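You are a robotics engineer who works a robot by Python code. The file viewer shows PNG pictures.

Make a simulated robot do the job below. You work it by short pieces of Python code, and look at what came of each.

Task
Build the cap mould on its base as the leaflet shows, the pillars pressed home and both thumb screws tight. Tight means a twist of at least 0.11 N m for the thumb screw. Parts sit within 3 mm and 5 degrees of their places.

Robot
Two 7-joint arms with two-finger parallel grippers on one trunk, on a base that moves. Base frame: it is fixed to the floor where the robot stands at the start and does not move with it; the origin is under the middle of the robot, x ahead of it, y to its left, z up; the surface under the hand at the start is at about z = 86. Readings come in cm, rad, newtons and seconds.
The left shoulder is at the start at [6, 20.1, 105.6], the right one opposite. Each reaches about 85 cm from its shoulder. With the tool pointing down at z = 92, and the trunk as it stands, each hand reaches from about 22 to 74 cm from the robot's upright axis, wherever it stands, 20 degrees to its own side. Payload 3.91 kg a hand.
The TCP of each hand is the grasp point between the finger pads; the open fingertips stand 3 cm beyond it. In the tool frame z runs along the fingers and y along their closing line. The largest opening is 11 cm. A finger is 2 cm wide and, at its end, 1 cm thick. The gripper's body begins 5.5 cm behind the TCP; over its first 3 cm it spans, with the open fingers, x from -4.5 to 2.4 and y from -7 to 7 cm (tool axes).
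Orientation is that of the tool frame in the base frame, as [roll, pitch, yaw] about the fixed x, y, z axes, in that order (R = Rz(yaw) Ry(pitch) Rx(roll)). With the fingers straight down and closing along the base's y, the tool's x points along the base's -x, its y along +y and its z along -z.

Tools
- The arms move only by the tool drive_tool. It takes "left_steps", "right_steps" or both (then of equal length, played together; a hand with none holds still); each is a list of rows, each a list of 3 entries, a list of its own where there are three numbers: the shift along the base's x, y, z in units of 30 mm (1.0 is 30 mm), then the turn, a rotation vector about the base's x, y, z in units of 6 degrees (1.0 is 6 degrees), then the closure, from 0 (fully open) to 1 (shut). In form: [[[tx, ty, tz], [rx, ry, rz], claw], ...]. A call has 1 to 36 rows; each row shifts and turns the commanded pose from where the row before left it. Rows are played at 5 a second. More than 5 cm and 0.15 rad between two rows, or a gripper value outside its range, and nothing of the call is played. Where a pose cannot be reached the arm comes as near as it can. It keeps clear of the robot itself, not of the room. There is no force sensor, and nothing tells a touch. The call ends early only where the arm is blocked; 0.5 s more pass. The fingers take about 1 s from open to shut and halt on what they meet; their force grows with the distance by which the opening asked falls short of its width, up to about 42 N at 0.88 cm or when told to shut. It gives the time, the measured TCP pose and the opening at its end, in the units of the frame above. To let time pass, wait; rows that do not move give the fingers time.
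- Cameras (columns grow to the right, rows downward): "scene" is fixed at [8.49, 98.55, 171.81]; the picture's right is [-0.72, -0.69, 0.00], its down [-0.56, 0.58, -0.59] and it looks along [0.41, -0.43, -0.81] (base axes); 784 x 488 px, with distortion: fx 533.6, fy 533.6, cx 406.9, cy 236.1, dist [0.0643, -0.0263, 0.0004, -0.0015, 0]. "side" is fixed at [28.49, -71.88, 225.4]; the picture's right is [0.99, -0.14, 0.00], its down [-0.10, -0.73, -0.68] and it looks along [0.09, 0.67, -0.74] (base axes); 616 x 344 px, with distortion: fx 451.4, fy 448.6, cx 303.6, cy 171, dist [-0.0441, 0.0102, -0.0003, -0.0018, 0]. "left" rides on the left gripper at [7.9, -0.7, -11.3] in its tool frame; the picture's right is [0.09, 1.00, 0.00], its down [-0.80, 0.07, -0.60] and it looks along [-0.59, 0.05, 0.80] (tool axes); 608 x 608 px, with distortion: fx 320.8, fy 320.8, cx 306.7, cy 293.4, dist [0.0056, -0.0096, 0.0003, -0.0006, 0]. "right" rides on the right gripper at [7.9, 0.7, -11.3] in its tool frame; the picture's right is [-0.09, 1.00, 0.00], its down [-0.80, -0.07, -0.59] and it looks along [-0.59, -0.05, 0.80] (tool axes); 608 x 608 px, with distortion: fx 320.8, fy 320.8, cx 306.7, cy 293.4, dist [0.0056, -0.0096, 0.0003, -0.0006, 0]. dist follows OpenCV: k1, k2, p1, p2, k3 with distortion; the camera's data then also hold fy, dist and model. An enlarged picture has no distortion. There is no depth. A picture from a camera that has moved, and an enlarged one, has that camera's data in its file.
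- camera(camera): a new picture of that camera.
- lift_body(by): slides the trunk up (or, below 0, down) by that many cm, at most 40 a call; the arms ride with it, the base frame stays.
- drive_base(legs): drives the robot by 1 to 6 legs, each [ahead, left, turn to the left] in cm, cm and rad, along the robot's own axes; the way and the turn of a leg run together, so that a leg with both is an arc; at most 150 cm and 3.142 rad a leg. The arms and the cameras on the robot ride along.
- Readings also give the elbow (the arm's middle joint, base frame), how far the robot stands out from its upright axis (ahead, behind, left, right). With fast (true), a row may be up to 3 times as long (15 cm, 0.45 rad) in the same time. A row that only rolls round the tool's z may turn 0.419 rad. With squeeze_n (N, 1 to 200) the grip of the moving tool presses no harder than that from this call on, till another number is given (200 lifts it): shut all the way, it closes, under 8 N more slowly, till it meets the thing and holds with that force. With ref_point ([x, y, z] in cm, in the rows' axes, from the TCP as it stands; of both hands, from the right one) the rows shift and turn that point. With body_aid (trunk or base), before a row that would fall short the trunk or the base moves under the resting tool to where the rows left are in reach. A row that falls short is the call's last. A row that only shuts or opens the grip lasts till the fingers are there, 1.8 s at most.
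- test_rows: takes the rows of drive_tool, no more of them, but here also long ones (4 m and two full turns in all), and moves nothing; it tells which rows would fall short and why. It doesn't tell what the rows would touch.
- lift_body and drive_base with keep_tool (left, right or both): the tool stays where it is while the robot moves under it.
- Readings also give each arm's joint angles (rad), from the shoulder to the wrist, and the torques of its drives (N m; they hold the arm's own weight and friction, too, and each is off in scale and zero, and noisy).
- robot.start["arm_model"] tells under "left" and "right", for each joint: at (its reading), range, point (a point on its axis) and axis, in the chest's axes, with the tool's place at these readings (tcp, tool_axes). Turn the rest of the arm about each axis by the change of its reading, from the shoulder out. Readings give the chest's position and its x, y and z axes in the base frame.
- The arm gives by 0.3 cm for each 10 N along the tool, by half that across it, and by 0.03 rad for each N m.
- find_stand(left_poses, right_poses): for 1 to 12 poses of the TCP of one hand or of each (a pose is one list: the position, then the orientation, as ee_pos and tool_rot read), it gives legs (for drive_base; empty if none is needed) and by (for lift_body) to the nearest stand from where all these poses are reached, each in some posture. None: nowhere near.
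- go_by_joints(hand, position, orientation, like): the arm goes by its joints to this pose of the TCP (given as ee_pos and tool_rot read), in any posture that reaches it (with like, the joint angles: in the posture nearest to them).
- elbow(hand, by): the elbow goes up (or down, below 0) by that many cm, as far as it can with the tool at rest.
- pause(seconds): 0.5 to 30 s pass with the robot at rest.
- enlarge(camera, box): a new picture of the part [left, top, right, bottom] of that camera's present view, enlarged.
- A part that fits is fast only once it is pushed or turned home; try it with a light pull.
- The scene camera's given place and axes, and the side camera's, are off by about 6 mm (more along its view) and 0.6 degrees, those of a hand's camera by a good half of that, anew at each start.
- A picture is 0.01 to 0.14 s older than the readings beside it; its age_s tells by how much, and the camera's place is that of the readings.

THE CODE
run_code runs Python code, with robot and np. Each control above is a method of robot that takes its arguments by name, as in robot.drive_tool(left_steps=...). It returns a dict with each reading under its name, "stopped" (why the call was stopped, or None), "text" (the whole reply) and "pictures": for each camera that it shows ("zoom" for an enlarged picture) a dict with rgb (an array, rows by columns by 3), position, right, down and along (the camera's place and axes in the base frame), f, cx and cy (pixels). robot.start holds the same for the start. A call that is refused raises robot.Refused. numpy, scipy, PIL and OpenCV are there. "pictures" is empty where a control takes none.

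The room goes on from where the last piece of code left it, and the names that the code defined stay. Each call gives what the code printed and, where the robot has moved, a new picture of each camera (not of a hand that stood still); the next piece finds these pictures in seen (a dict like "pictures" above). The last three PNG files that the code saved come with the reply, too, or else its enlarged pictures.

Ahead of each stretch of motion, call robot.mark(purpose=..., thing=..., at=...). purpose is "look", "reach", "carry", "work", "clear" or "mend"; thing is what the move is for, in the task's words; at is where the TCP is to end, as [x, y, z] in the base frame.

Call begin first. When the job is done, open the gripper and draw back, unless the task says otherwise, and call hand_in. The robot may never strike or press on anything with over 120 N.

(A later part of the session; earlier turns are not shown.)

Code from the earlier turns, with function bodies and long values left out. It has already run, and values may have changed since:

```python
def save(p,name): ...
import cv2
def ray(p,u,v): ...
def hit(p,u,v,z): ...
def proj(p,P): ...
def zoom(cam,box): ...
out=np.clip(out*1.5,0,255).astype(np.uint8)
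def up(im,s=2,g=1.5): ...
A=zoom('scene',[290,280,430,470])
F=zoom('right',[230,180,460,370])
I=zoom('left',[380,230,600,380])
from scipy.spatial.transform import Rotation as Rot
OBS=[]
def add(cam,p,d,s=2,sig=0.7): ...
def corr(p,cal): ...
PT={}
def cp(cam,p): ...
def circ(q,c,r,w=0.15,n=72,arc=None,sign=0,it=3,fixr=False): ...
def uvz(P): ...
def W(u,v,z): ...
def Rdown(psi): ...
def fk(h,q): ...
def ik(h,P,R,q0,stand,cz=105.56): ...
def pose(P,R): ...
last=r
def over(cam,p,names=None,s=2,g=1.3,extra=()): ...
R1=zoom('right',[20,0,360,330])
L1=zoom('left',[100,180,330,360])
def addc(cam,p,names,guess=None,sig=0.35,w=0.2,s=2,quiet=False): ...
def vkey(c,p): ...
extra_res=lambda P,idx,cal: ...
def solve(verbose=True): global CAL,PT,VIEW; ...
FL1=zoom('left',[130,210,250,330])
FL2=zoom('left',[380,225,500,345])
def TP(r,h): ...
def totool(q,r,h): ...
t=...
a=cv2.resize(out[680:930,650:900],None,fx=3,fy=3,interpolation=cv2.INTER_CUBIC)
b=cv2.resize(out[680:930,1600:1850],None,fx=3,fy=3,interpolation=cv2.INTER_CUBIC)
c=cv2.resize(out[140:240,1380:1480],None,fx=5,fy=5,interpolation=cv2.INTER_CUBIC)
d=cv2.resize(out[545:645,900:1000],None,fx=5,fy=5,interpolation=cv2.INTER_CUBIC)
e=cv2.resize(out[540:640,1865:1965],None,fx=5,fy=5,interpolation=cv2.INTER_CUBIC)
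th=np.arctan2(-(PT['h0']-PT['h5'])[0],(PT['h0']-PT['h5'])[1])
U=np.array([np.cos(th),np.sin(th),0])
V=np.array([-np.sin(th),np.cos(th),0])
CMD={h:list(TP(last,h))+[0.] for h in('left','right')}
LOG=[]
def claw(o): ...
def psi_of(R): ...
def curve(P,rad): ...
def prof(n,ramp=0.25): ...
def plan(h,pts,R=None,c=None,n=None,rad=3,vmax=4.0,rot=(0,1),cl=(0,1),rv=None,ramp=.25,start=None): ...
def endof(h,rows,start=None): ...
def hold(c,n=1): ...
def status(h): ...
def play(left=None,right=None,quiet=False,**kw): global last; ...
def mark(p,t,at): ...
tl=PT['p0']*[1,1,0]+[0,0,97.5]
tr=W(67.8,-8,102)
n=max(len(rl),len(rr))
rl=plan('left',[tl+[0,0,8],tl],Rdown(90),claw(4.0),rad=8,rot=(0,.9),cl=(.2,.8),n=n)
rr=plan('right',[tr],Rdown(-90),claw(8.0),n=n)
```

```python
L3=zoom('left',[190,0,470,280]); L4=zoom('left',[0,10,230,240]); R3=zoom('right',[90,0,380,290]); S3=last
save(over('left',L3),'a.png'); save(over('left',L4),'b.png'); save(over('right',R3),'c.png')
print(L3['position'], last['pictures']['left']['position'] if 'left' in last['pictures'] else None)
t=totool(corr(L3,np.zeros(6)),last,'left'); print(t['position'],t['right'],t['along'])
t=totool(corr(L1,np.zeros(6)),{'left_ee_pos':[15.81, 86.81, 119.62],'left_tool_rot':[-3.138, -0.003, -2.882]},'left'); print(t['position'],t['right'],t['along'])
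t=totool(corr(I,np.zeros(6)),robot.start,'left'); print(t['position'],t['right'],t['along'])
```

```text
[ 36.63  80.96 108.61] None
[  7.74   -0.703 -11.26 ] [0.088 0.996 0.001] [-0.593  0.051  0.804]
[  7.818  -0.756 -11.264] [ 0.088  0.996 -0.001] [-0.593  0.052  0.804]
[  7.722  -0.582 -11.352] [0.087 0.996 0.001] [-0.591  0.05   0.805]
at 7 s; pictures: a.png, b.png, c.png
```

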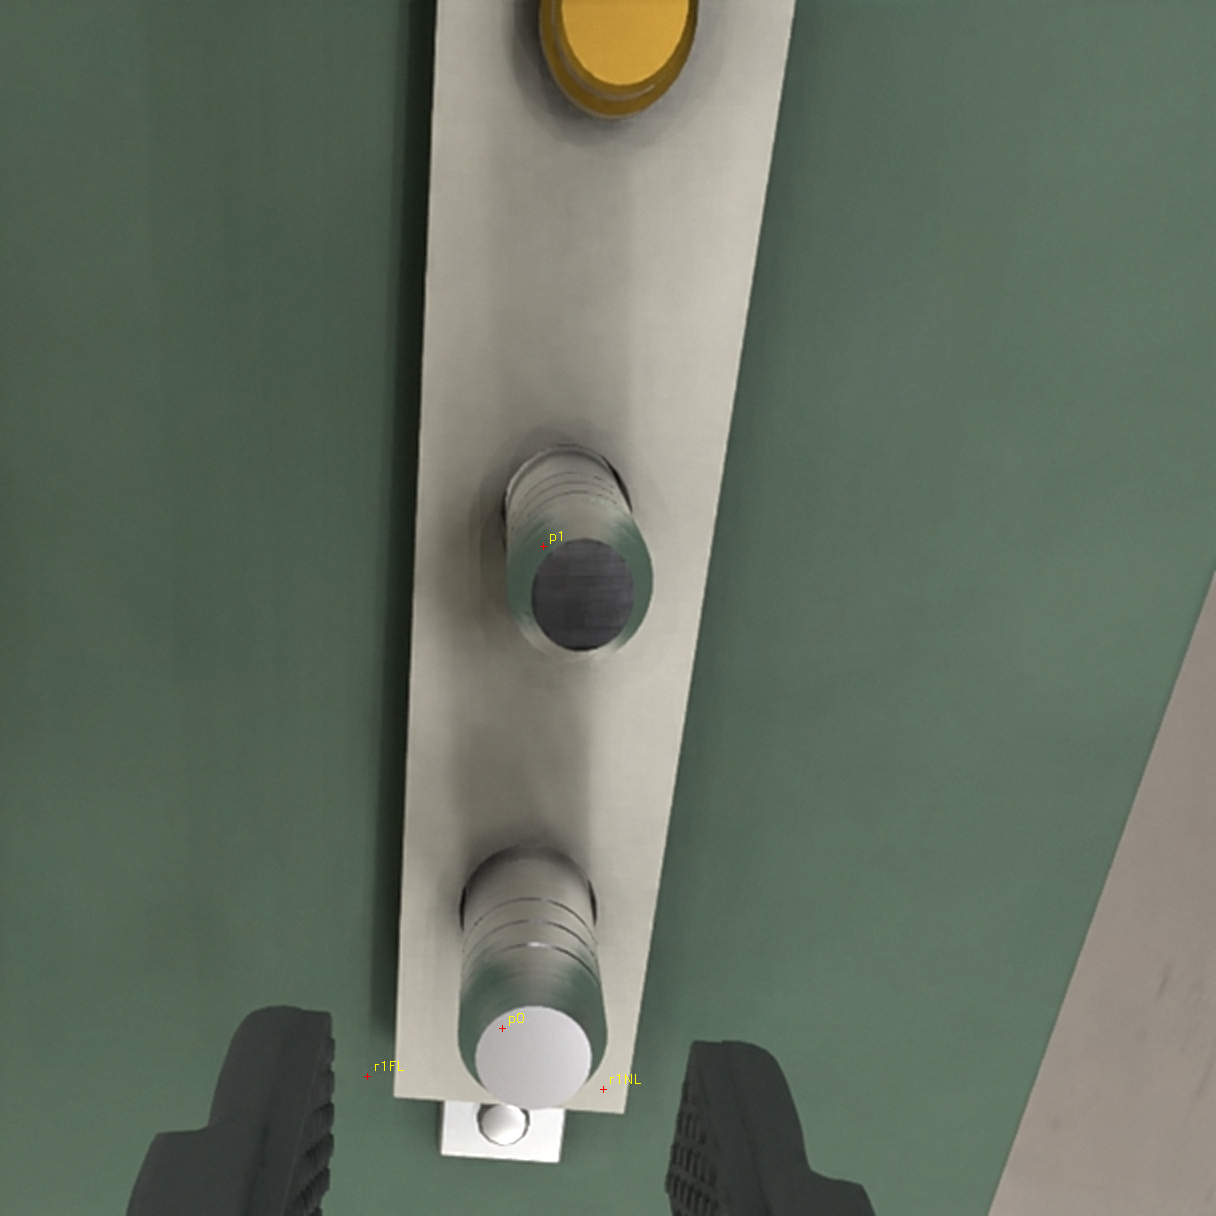

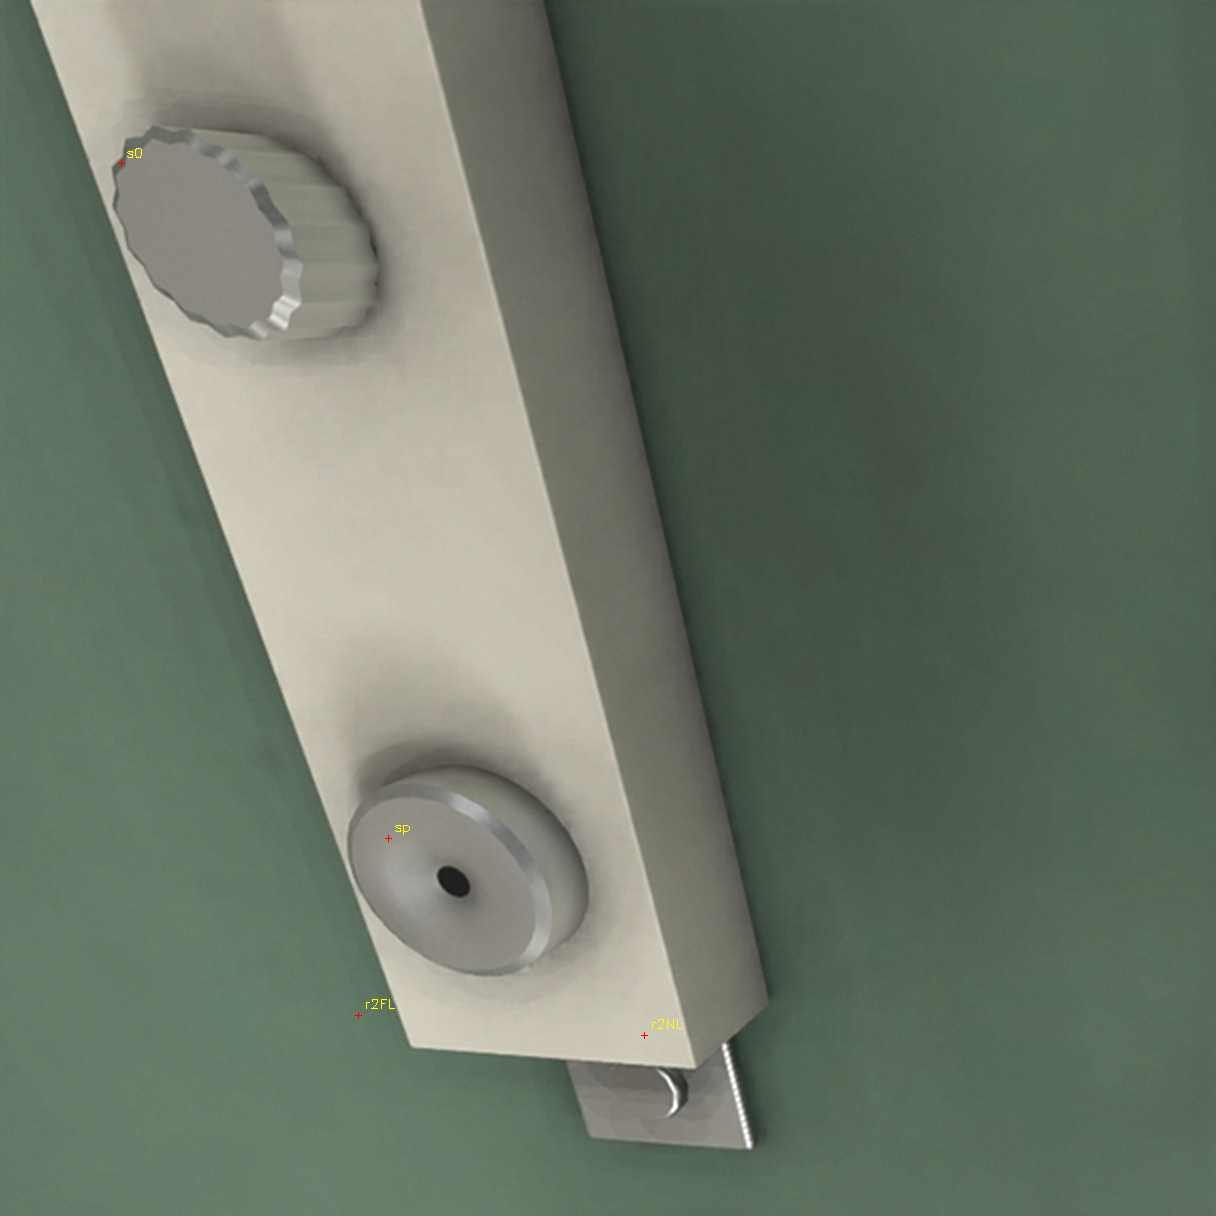

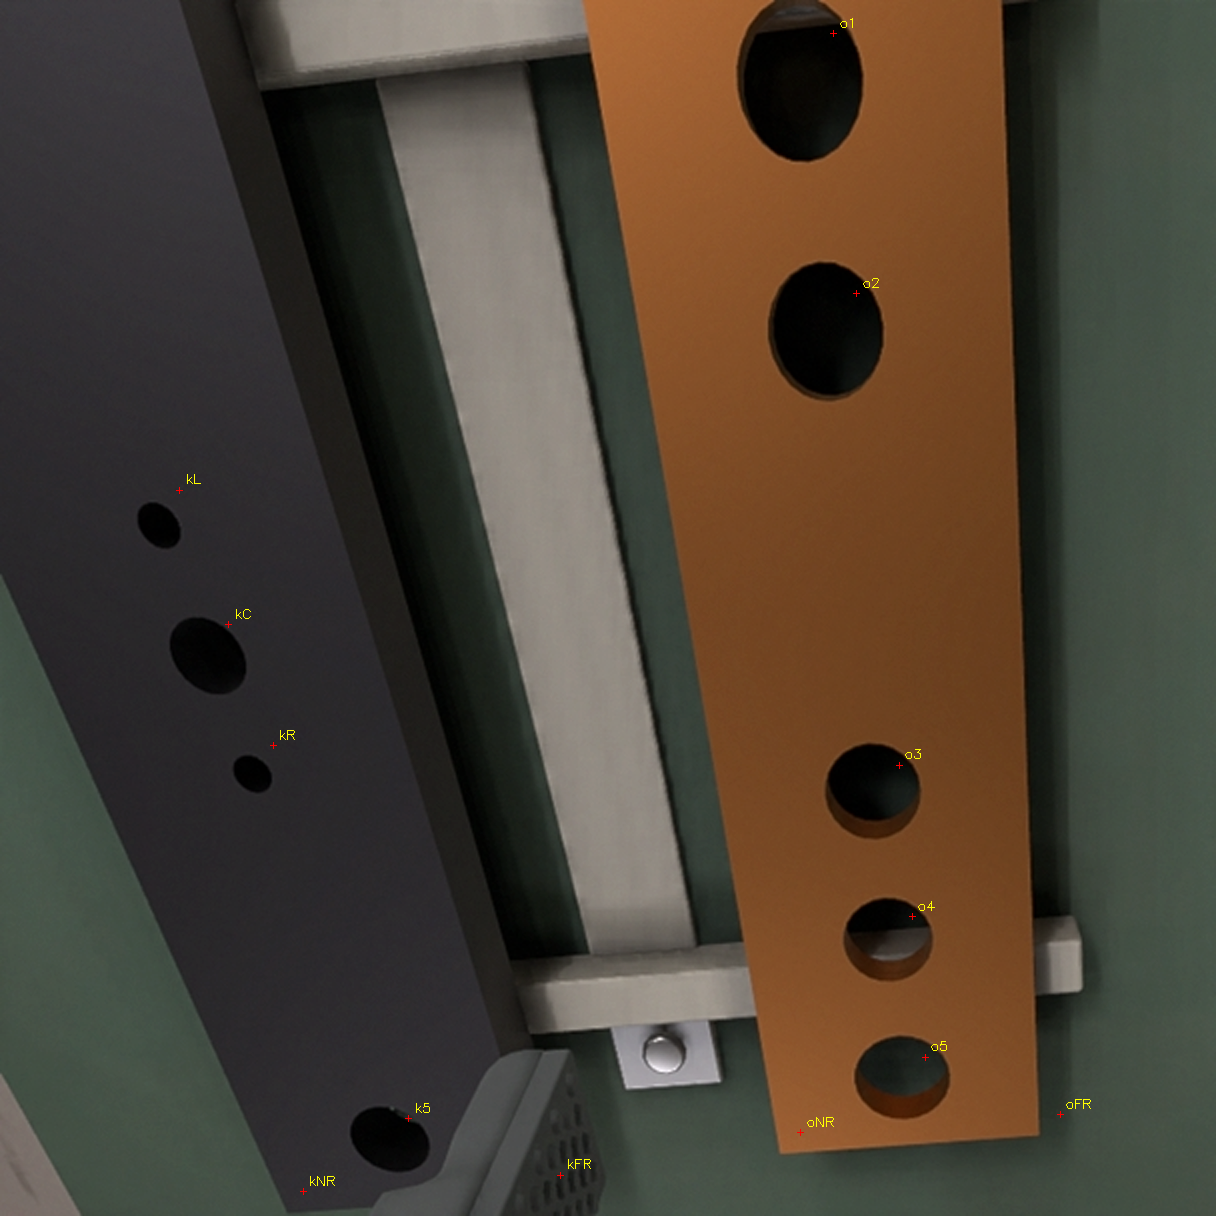

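```python
print(seen['left']['position'],seen['left']['along'],L3['position'],L3['along'])
r=robot.camera(camera='left'); print(r.keys(), r['text'])
addc('left',L3,['p0','p1'],guess=dict(p0=(533,1057),p1=(583,594)))
add('left',L3,dict(r1FL=(394,1097),r1NL=(624,1114))); add('left',L4,dict(r2FL=(411,1046),r2NL=(695,1068),sp=(453.5,881)))
addc('right',R3,['o1','o2','o3','o4','o5','kL','kC','kR','k5'],guess=dict(o1=(800,78),o2=(826,331),o3=(873,791),o4=(888,939),o5=(902,1077),kL=(159,525),kC=(208,655),kR=(252,774),k5=(390,1139)))
add('right',R3,dict(oNR=(780,1154),oFR=(1039,1135)))
OBS[:]=[o for o in OBS if not(o[2] in('p0','p1') and o[0]=='scene')]
addc('scene',A,['p0','p1'],guess=dict(p0=(610.5,700),p1=(712.5,536)),sig=.5)
solve()
for n in PT: print(n,uvz(PT[n]).round(2),end='; ')
```

```text
[ 36.63  80.96 108.61] [-0.212  0.558 -0.802] [ 36.63  80.96 108.61] [-0.212  0.558 -0.802]
dict_keys(['stopped', 'text', 'taken', 'pictures']) taken
p0 [-0.433  0.399  0.   ] 0.745 0.006
p1 [-0.463  0.434  0.   ] 0.543 0.004
o1 [-0.541 -0.465  0.   ] 0.897 0.004
o2 [-0.54  -0.464  0.   ] 0.898 0.005
o3 [-0.541 -0.465  0.   ] 0.899 0.005
o4 [-0.529 -0.471  0.   ] 0.898 0.006
o5 [-0.532 -0.477  0.   ] 1.028 0.008
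kL [-0.544 -0.463  0.   ] 0.329 0.006
kC [-0.548 -0.464  0.   ] 0.619 0.006
kR [-0.559 -0.455  0.   ] 0.33 0.005
k5 [-0.563 -0.496  0.   ] 0.824 0.008
p0 [0.044 0.052 0.   ] 0.75 0.015
p1 [0.021 0.017 0.   ] 0.542 0.012
rms 0.4125525398619818
scene [ 0.98  0.14 -0.65] [-0.25 -0.03  0.14]
side [ 0.25  0.08 -0.1 ] [-0.22  0.14 -0.03]
left [ 0.01 -0.11 -0.33] [-0.05 -0.14  0.08]
right [-0.06 -0.45 -0.36] [ 0.01  0.17 -0.2 ]
left [  7.27  46.41 130.86] [-0.024  0.009 -0.002] [-0.5 -0.9 -0.2]
left [  8.47  84.12 130.91] [ 0.021 -0.012  0.016] [0.4 0.5 0.6]
left [ 36.63  80.96 108.61] [ 0.003  0.    -0.018] [ 0.1  0.2 -0.3]
right [ 36.21   7.93 122.06] [ 0.    -0.01  -0.024] [ 0.3  0.2 -0.2]
right [ 46.24  54.45 122.13] [-0.     0.016  0.02 ] [-1.   0.2 -0.2]
right [ 66.32  18.2  113.38] [-0.001 -0.013 -0.   ] [ 0.6 -0.1  0.1]
bFL [66.77 43.81 89.49]; bFLb [66.77 43.81 86.02]; bFR [66.75 17.83 89.49]; bNL [54.85 43.8  89.49]; bNLb [54.85 43.8  86.02]; bNR [54.85 17.82 89.49]; bNRb [54.85 17.82 86.02]; c0 [55.8  65.82 89.64]; c1 [55.81 61.77 89.64]; c2 [55.82 57.79 89.64]; c3 [55.79 53.84 89.64]; h0 [60.82 40.62 89.5 ]; h1 [60.82 37.42 89.49]; h2 [60.82 34.42 89.49]; h3 [60.81 27.22 89.49]; h4 [60.81 24.21 89.49]; h5 [60.8  21.01 89.49]; k0 [56.31  5.6  89.33]; k5 [ 56.29 -14.01  89.33]; kC [56.3  -4.21 89.33]; kFL [59.17  7.31 89.33]; kFLb [59.17  7.31 87.36]; kFR [ 59.16 -15.71  89.33]; kL [56.3  -2.21 89.33]; kNL [53.43  7.28 89.33]; kNLb [53.43  7.27 87.36]; kNR [ 53.39 -15.66  89.33]; kR [56.3  -6.21 89.33]; o0 [67.31  5.6  88.33]; o1 [67.3   2.39 88.33]; o2 [67.3  -0.61 88.33]; o3 [67.3  -7.81 88.33]; o4 [ 67.3  -10.81  88.32]; o5 [ 67.3  -14.01  88.33]; oFL [70.17  7.34 88.33]; oFLb [70.16  7.34 87.36]; oFR [ 70.18 -15.71  88.32]; oNL [64.4   7.31 88.33]; oNLb [64.4   7.31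 87.36]; oNR [ 64.4  -15.7   88.33]; p0 [55.85 76.33 92.82]; p1 [55.85 70.83 92.82]; r1FL [57.82 79.84 87.92]; r1FR [57.81 51.85 87.92]; r1NL [53.82 79.81 87.92]; r1NR [53.81 51.84 87.92]; r2FL [71.63 77.34 88.25]; r2FR [71.59 60.32 88.25]; r2NL [68.07 77.33 88.25]; r2NR [68.03 60.38 88.25]; rgC [85.   27.46 86.9 ]; rgF [87.   27.57 86.9 ]; rgN [83.   27.36 86.9 ]; s0 [69.81 68.79 89.65]; s1 [69.81 62.83 89.65]; sp [69.83 74.83 89.13];
at 7 s; pictures: none, as the robot has not moved
```

```python
MS={'left':[],'right':[]}
def camR(p):
    R=np.array([p['right'],p['down'],p['along']]).T; u,_,vt=np.linalg.svd(R); return u@vt
def addmount(r,h,p):
    pos,R=TP(r,h); MS[h].append((R.T@(np.array(p['position'])-pos),R.T@camR(p)))
addmount(robot.start,'left',I); addmount(robot.start,'right',F); addmount(S3,'left',L3); addmount(S3,'right',R3)
addmount({'left_ee_pos':[15.81, 86.81, 119.62],'left_tool_rot':[-3.138, -0.003, -2.882]},'left',L1); addmount({'right_ee_pos':[53.99, 55.76, 110.66],'right_tool_rot':[-3.141, -0.002, -2.882]},'right',R1)
def mount(h):
    o='right' if h=='left' else 'left'
    t=np.mean([m[0] for m in MS[h]]+[m[0]*[1,-1,1] for m in MS[o]],0); R=Rot.from_matrix([m[1] for m in MS[h]]).mean().as_matrix(); return t,R
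def tcp(h,p=None):
    p=p or robot.camera(camera=h)['pictures'][h]; t,Rm=mount(h); R=camR(p)@Rm.T
    return np.array(p['position'])-R@t,R
def st(h,addm=True):
    p=robot.camera(camera=h)['pictures'][h]
    if addm: addmount(last,h,p)
    pos,R=tcp(h,p); tl=R[:,2]
    print('  by cam',uvz(pos).round(3),'psi %.2f'%psi_of(R),'lean',(np.array([tl@U,tl@V])*1e3).round(1),'err',uvz(pos-CMD[h][0]).round(3))
    return pos,R
th=np.arctan2(-(PT['h0']-PT['h5'])[0],(PT['h0']-PT['h5'])[1]); U=np.array([np.cos(th),np.sin(th),0]); V=np.array([-np.sin(th),np.cos(th),0])
print(mount('left')[0]); pos,R=st('left',False)
def aim(h,P,Rt,pose=None):
    """commanded pose that should bring the measured pose to P,Rt"""
    pos,R=pose or tcp(h)
    return CMD[h][0]+(P-pos), Rt@R.T@CMD[h][1]
g=PT['p0']*[1,1,0]+[0,0,92.92]
Pc,Rc=aim('left',g,Rdown(90))
mark('reach','thick pillar',g)
play(plan('left',[Pc+[0,0,2.5],Pc],Rc,claw(3.2),n=5,rad=1.5,rot=(0,.6))); st('left'); print(uvz(g))
L5=zoom('left',[220,170,400,350]); save(over('left',L5),'a.png')
```

```text
[  7.805  -0.723 -11.329]
  by cam [56.117 76.098 97.307] psi 89.96 lean [-5.1  2.9] err [-0.101 -0.237 -0.193]
left t 8.9 uvz [55.7  76.41 93.09] psi 90.0 lean(u,v) mrad [ 4.6 -5. ] err [-0.19 -0.2  -0.02] [-2.1  0.5 -1.6] open 3.2 
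   q [1.138, 0.236, 0.562, 1.951, -0.55, 0.857, 1.318] tau [-1.62, -9.33, 1.83, -3.34, 0.04, 0.0, -0.03]
  by cam [55.777 76.373 93.011] psi 90.09 lean [ 3.9 -5.2] err [-0.112 -0.236 -0.102]
[55.788 76.371 92.92 ]
at 9 s; pictures: scene, left, side, a.png
```

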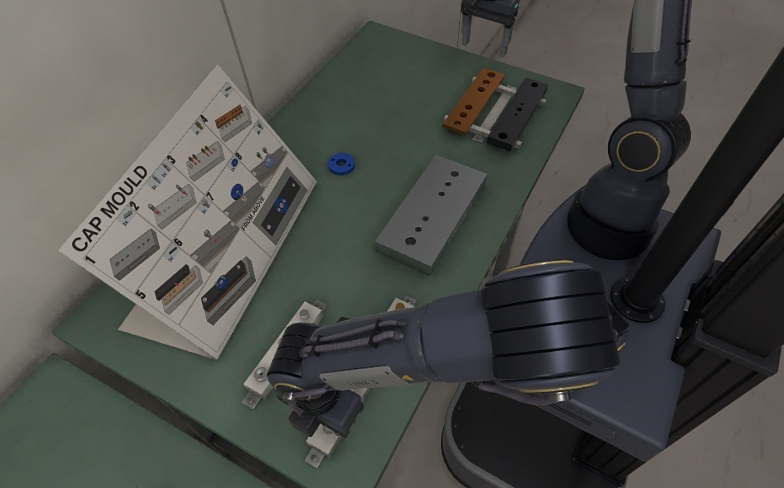

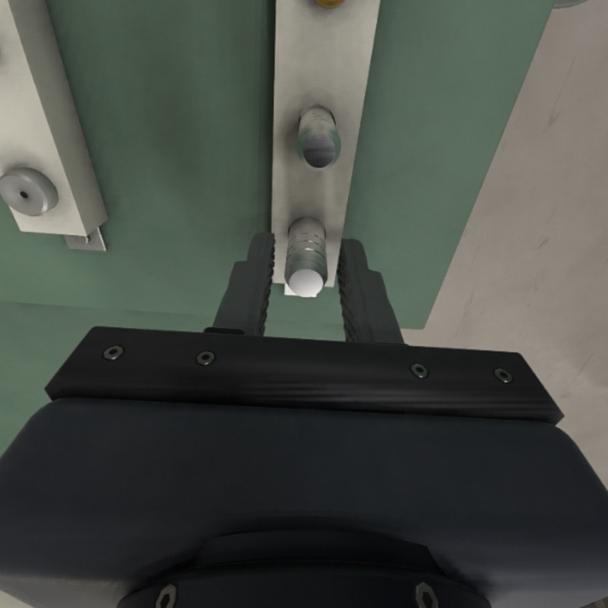

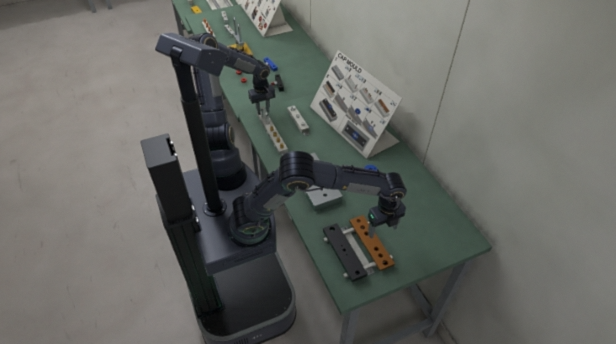

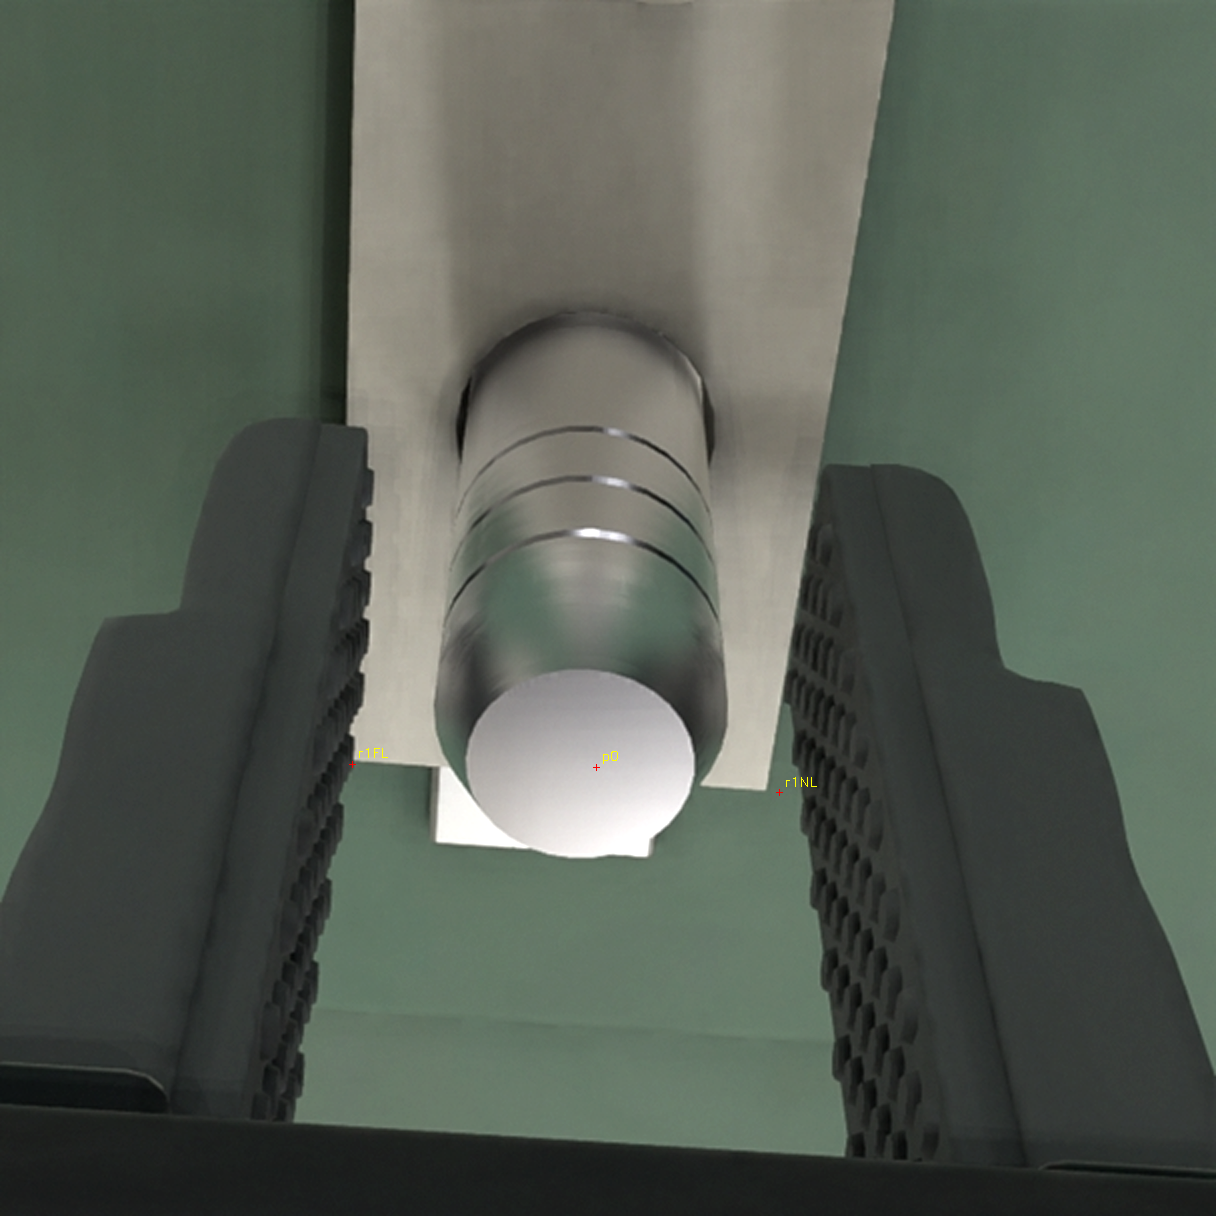

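```python
addc('left',L5,['p0']); add('left',L5,dict(r1NL=(767,790)))
L5b=zoom('left',[0,100,160,260]); 
mark('reach','thick pillar',g)
play(hold(1.0)); st('left')
L6=zoom('left',[220,170,400,350]); save(over('left',L6),'a.png'); save(over('left',L5b),'b.png')
```

```text
p0 [0.104 0.004 0.   ] 0.751 0.002
left t 9.7 uvz [55.69 76.31 92.97] psi 90.0 lean(u,v) mrad [ 4.6 -5. ] err [-0.2  -0.29 -0.14] [-2.1  0.5 -1.6] open 1.89 
   q [1.136, 0.237, 0.562, 1.953, -0.553, 0.855, 1.321] tau [-1.83, -8.96, 1.74, -3.41, 0.02, 0.07, 0.01]
  by cam [55.7   76.381 92.968] psi 89.95 lean [ 3.1 -3.4] err [-0.189 -0.227 -0.144]
at 10 s; pictures: scene, left, side, a.png, b.png
```

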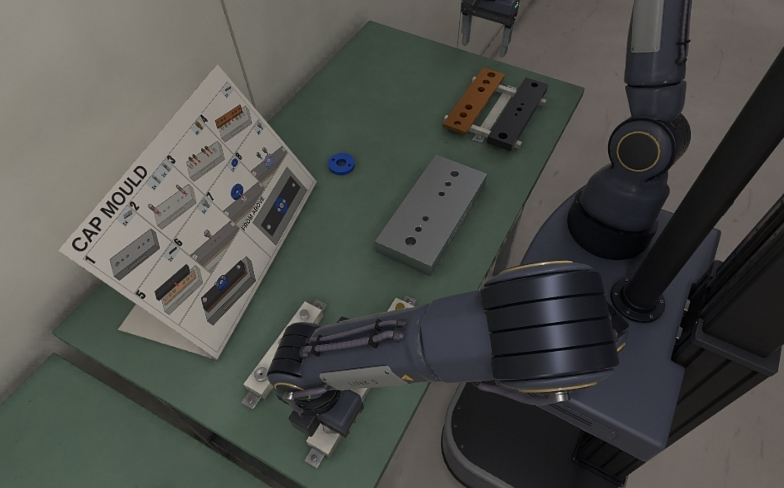

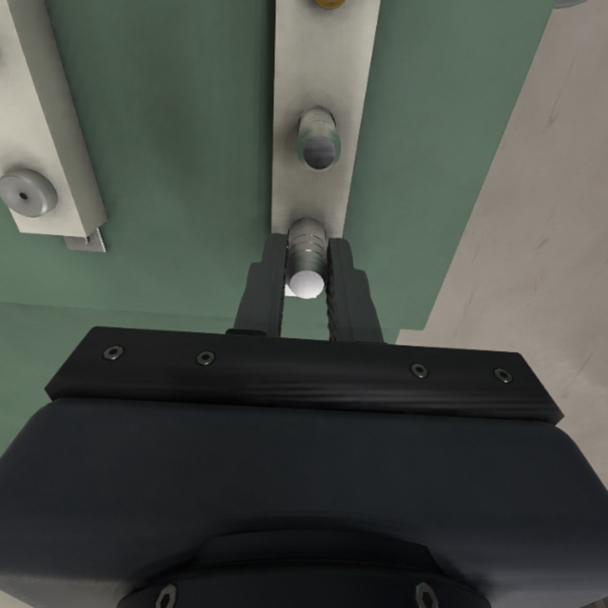

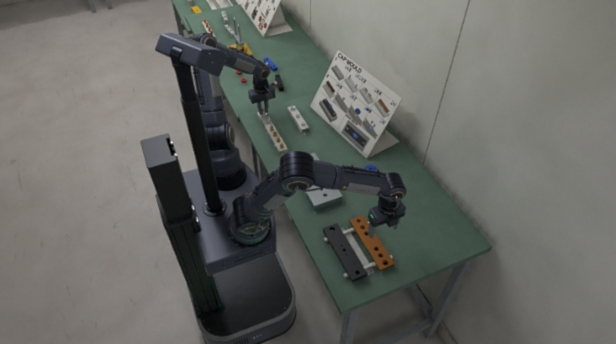

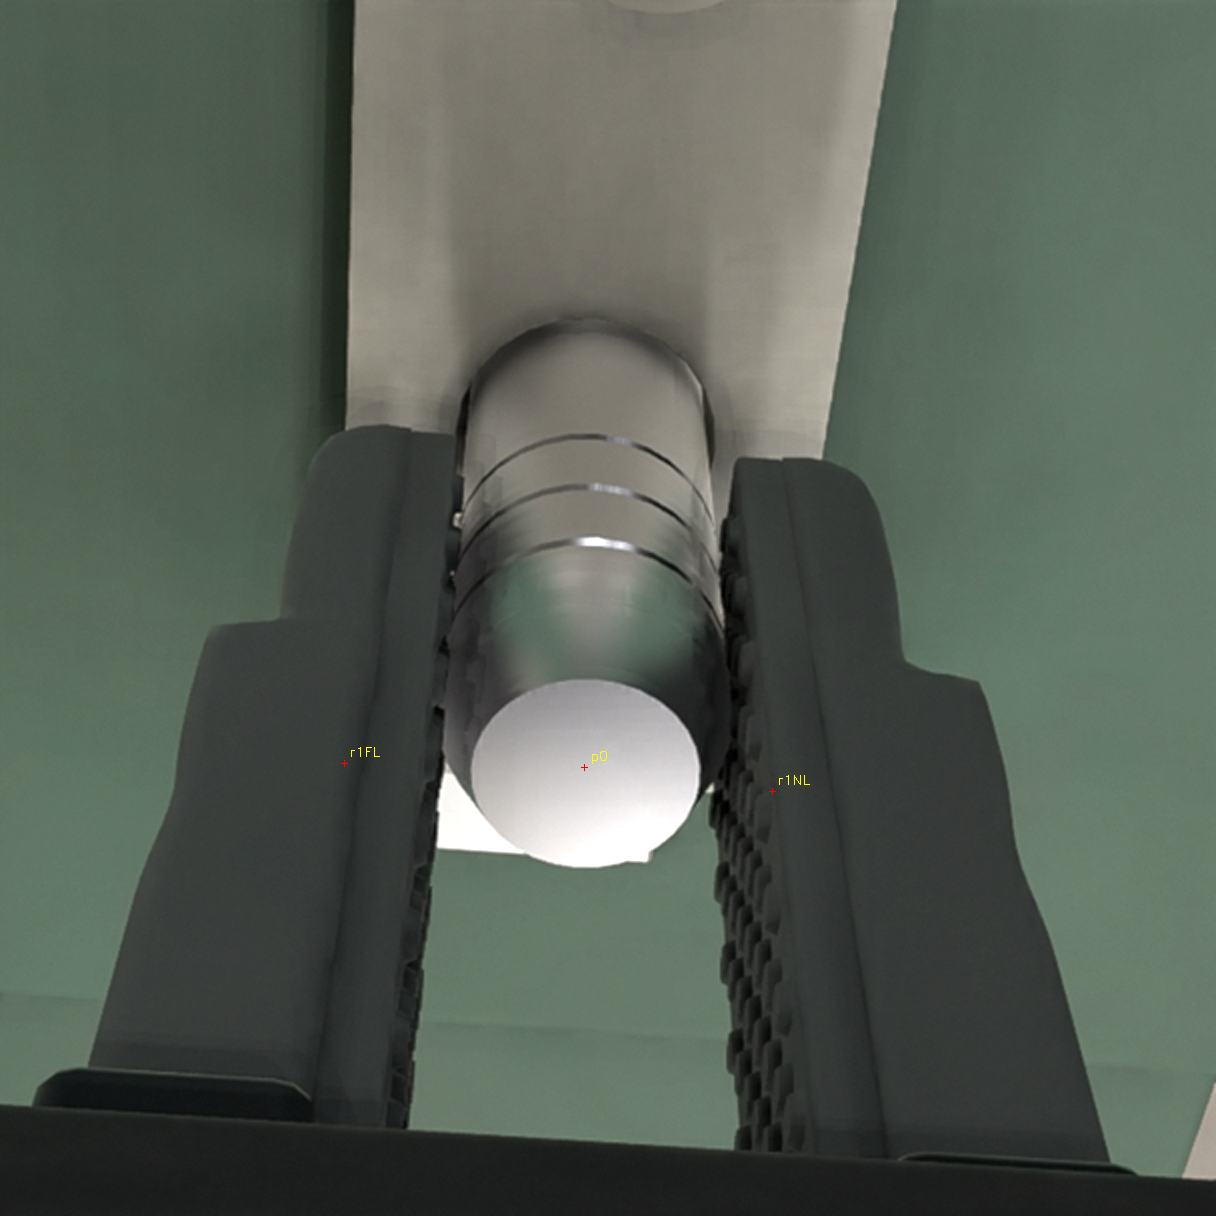

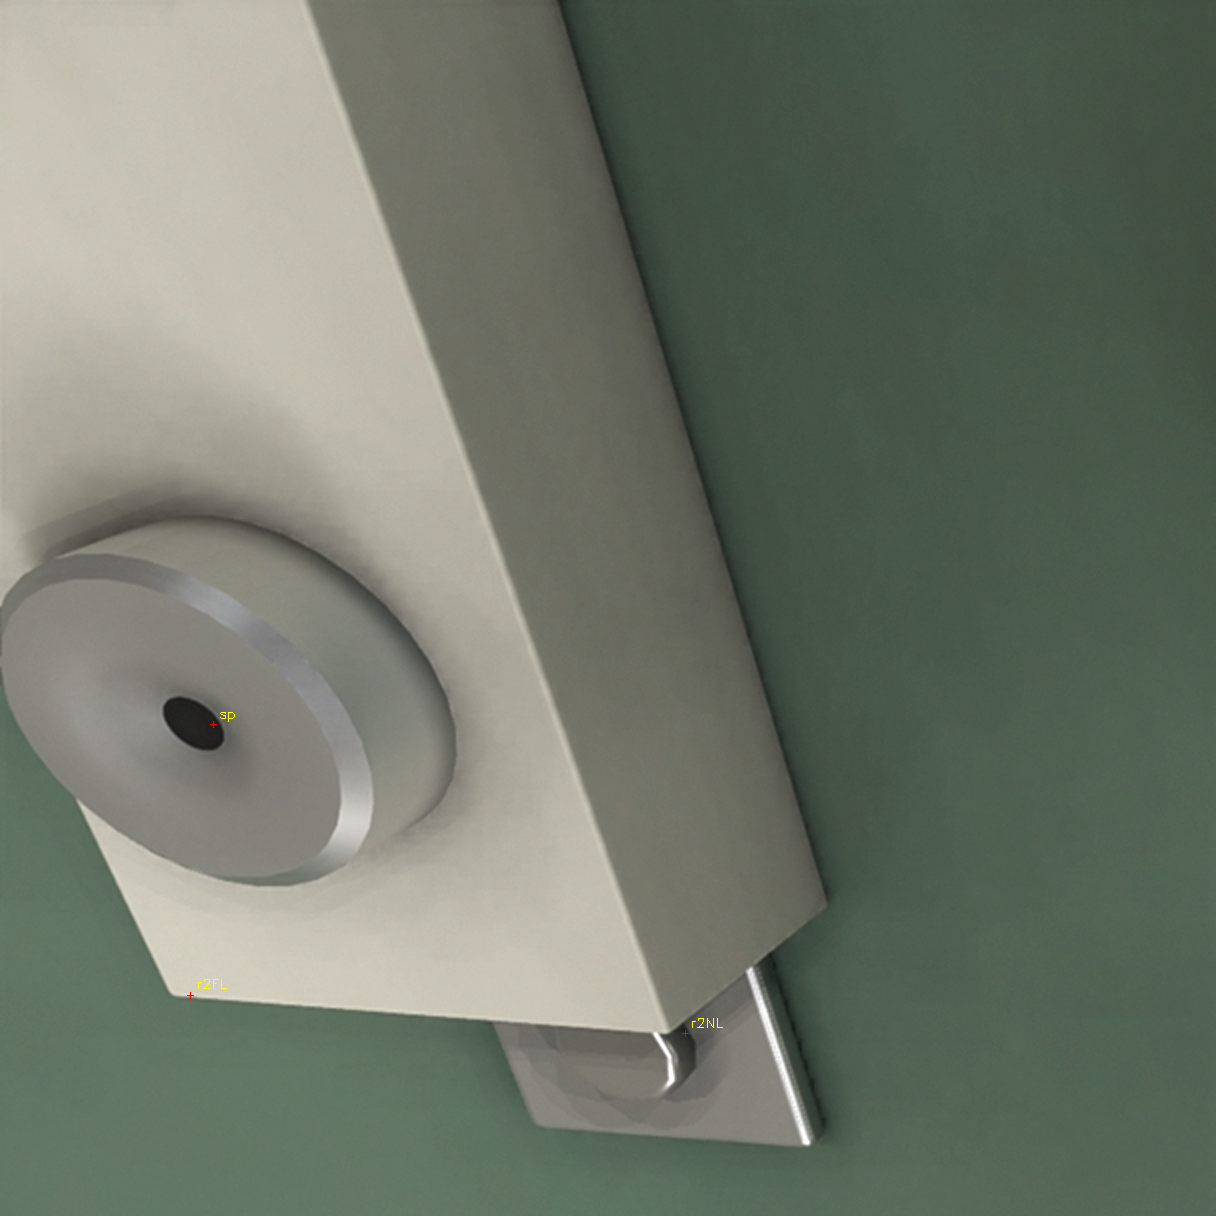

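```python
add('left',L5b,dict(r2FL=(171,995),r2NL=(667,1033),sp=(193.5,723.5)),sig=1)
OFF={'left':W(-0.15,-0.25,-0.12),'right':W(0.18,-0.1,0.06)}   # measured minus commanded
p=CMD['left'][0]; hv=PT['h0']*[1,1,0]+[0,0,97.1]
t=hv-OFF['left']
mark('carry','thick pillar',hv)
play(plan('left',[p+[0,0,9],t+[0,0,4],t],Rdown(90),rad=[(3,4),(8,3)],rot=(.3,.8))); st('left')
L7=zoom('left',[190,0,470,280]); L8=zoom('left',[230,160,390,320]); save(over('left',L7),'a.png'); save(over('left',L8),'b.png')
```

```text
left t 13.2 uvz [60.65 40.54 97.1 ] psi 89.8 lean(u,v) mrad [-0.6  7. ] err [-0.29 -0.38 -0.12] [ 7.   0.6 -3.1] open 0.02 
   q [0.208, 0.585, 0.843, 1.976, -0.806, 1.145, 2.662] tau [-3.15, -8.8, 2.84, -3.41, -0.07, -0.1, 0.01]
  by cam [60.633 40.482 97.141] psi 89.83 lean [0.2 5.3] err [-0.303 -0.438 -0.079]
at 13 s; pictures: scene, left, side, a.png, b.png
```

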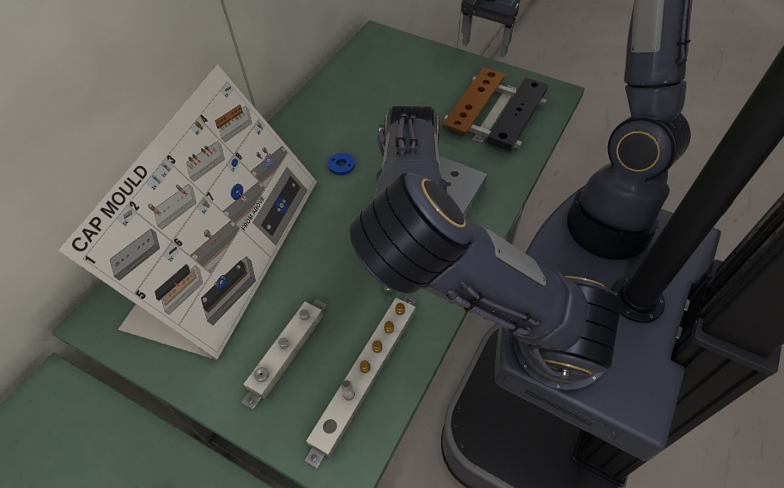

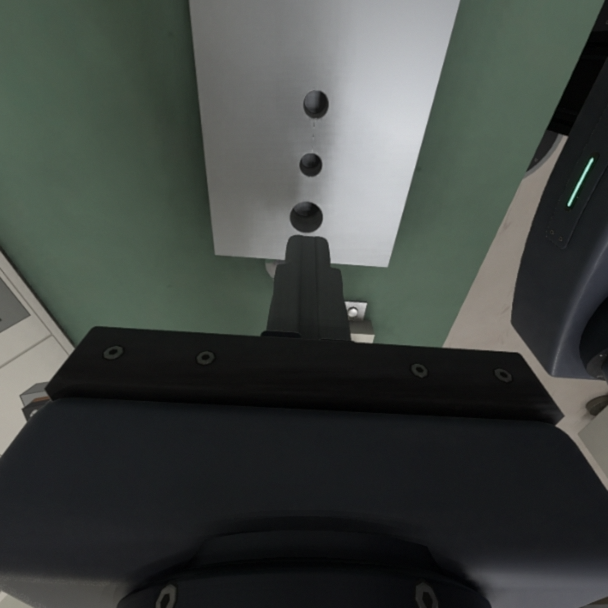

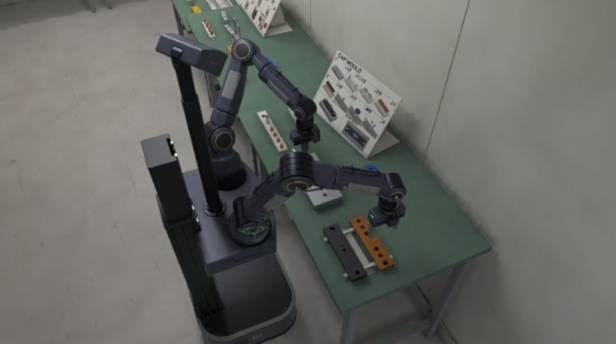

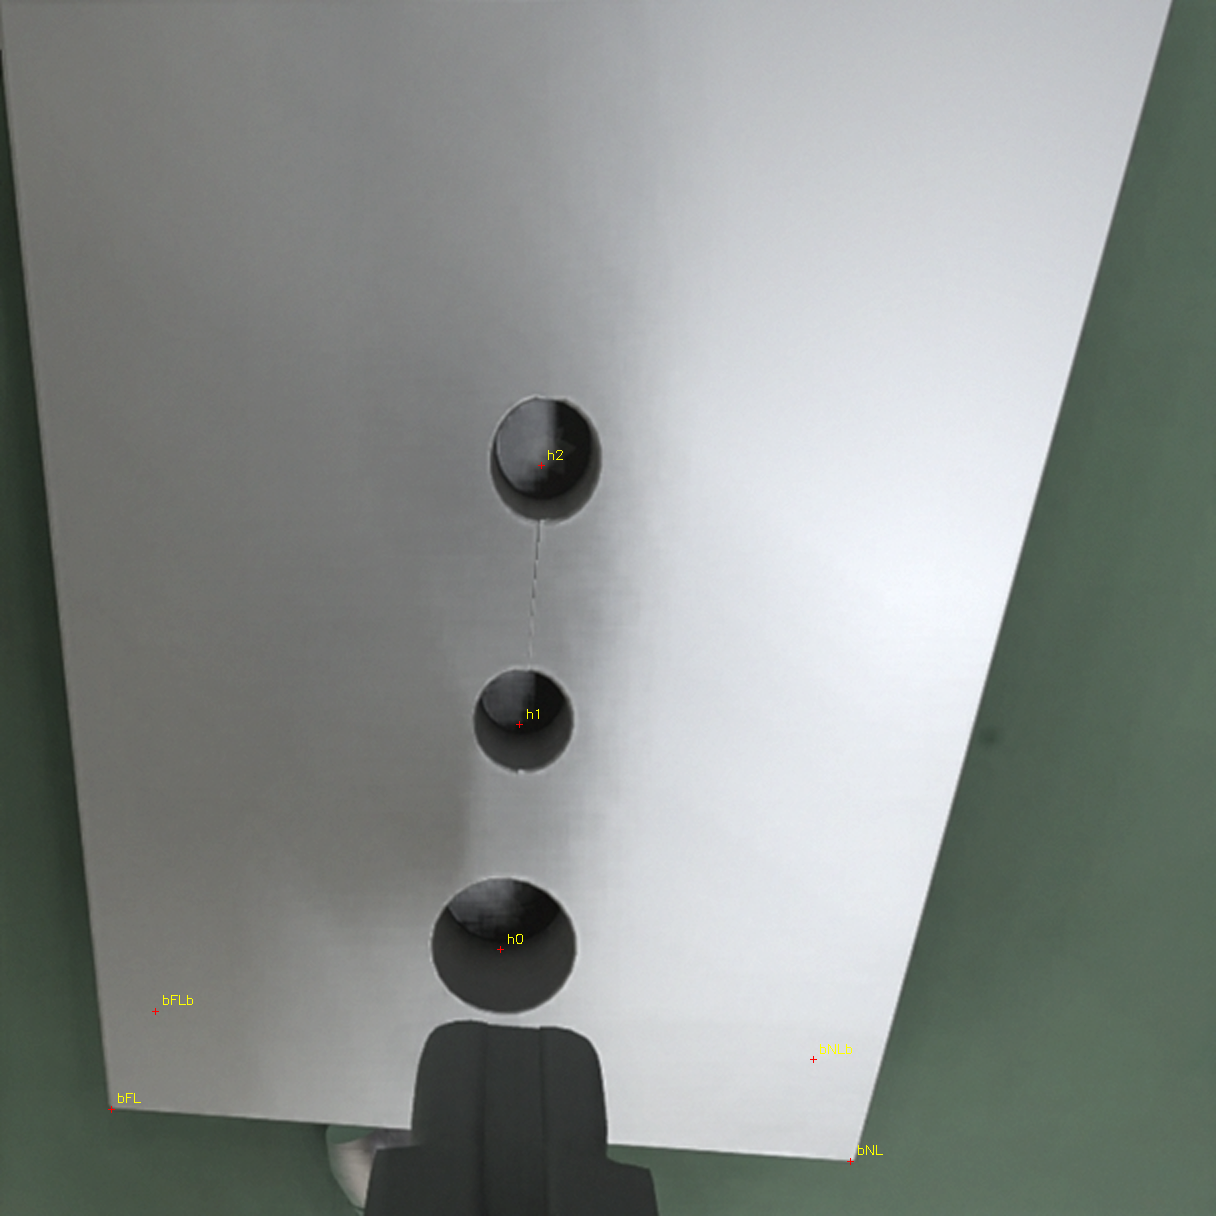

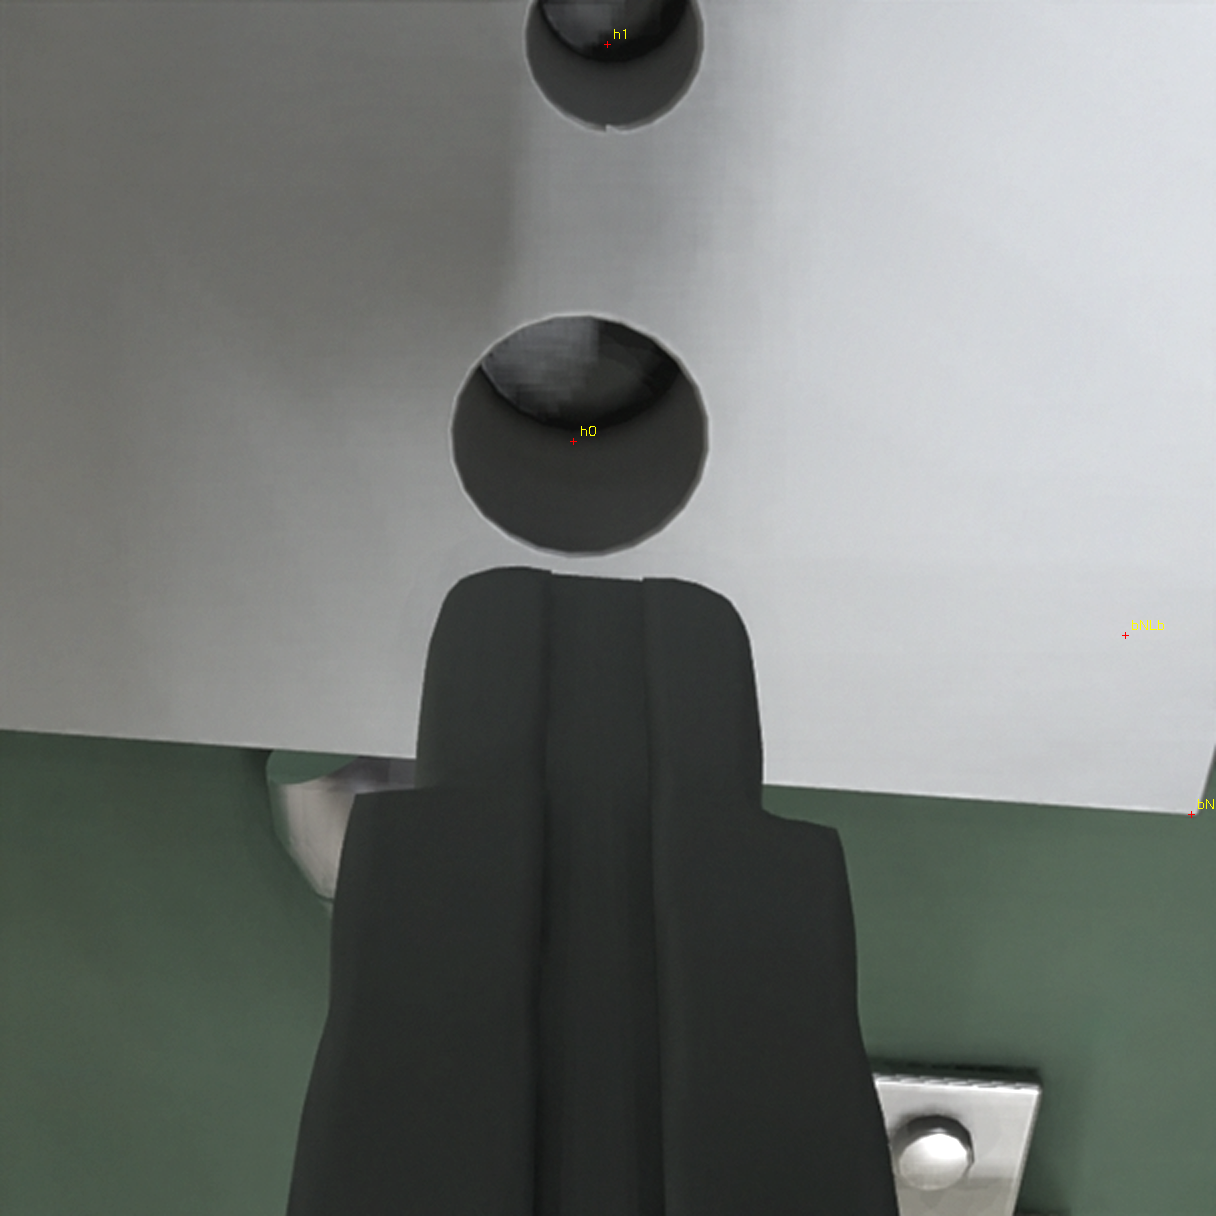

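```python
Z1=zoom('scene',[330,240,460,321]); Z2=zoom('side',[250,115,353,173]); Z3=zoom('left',[240,240,400,400])
save(over('scene',Z1),'a.png'); save(over('side',Z2),'b.png'); save(over('left',Z3,g=2),'c.png')
print(last['text'])
```

```text
time_s: 13.2
left_ee_pos: [47.64, 55.24, 97.1]
left_tool_rot: [3.141, 0.007, -1.304]
left_opening: 0.02
left_joint angles: [0.208, 0.585, 0.843, 1.976, -0.806, 1.145, 2.662]
left_joint torques: [-3.15, -8.8, 2.84, -3.41, -0.07, -0.1, 0.01]
left_elbow: [28.26, 75.82, 130.81]
right_ee_pos: [67.55, 10.33, 102.08]
right_tool_rot: [3.141, 0.002, 1.839]
right_opening: 8.01
right_joint angles: [0.194, 0.351, -0.162, 1.511, -0.297, 1.178, 1.316]
right_joint torques: [-2.85, -11.18, 2.3, -7.54, 0.15, -0.11, 0.04]
right_elbow: [38.66, 9.79, 134.86]
left joints allow a turn about the tool's z of: [5.934, -0.524]
trunk travel left (down, up): [-50.0, 9.0]
robot x, y, heading: [13.21, 37.18, 0.255]
stands out: [51.2, 28.7, 41.0, 44.7]
chest position: [13.47, 37.61, 105.57]
chest axes: [[0.9667, 0.2558, -0.0018], [-0.2558, 0.9667, 0.0004], [0.0019, 0.0, 1.0]]
at 13 s; pictures: a.png, b.png, c.png
```

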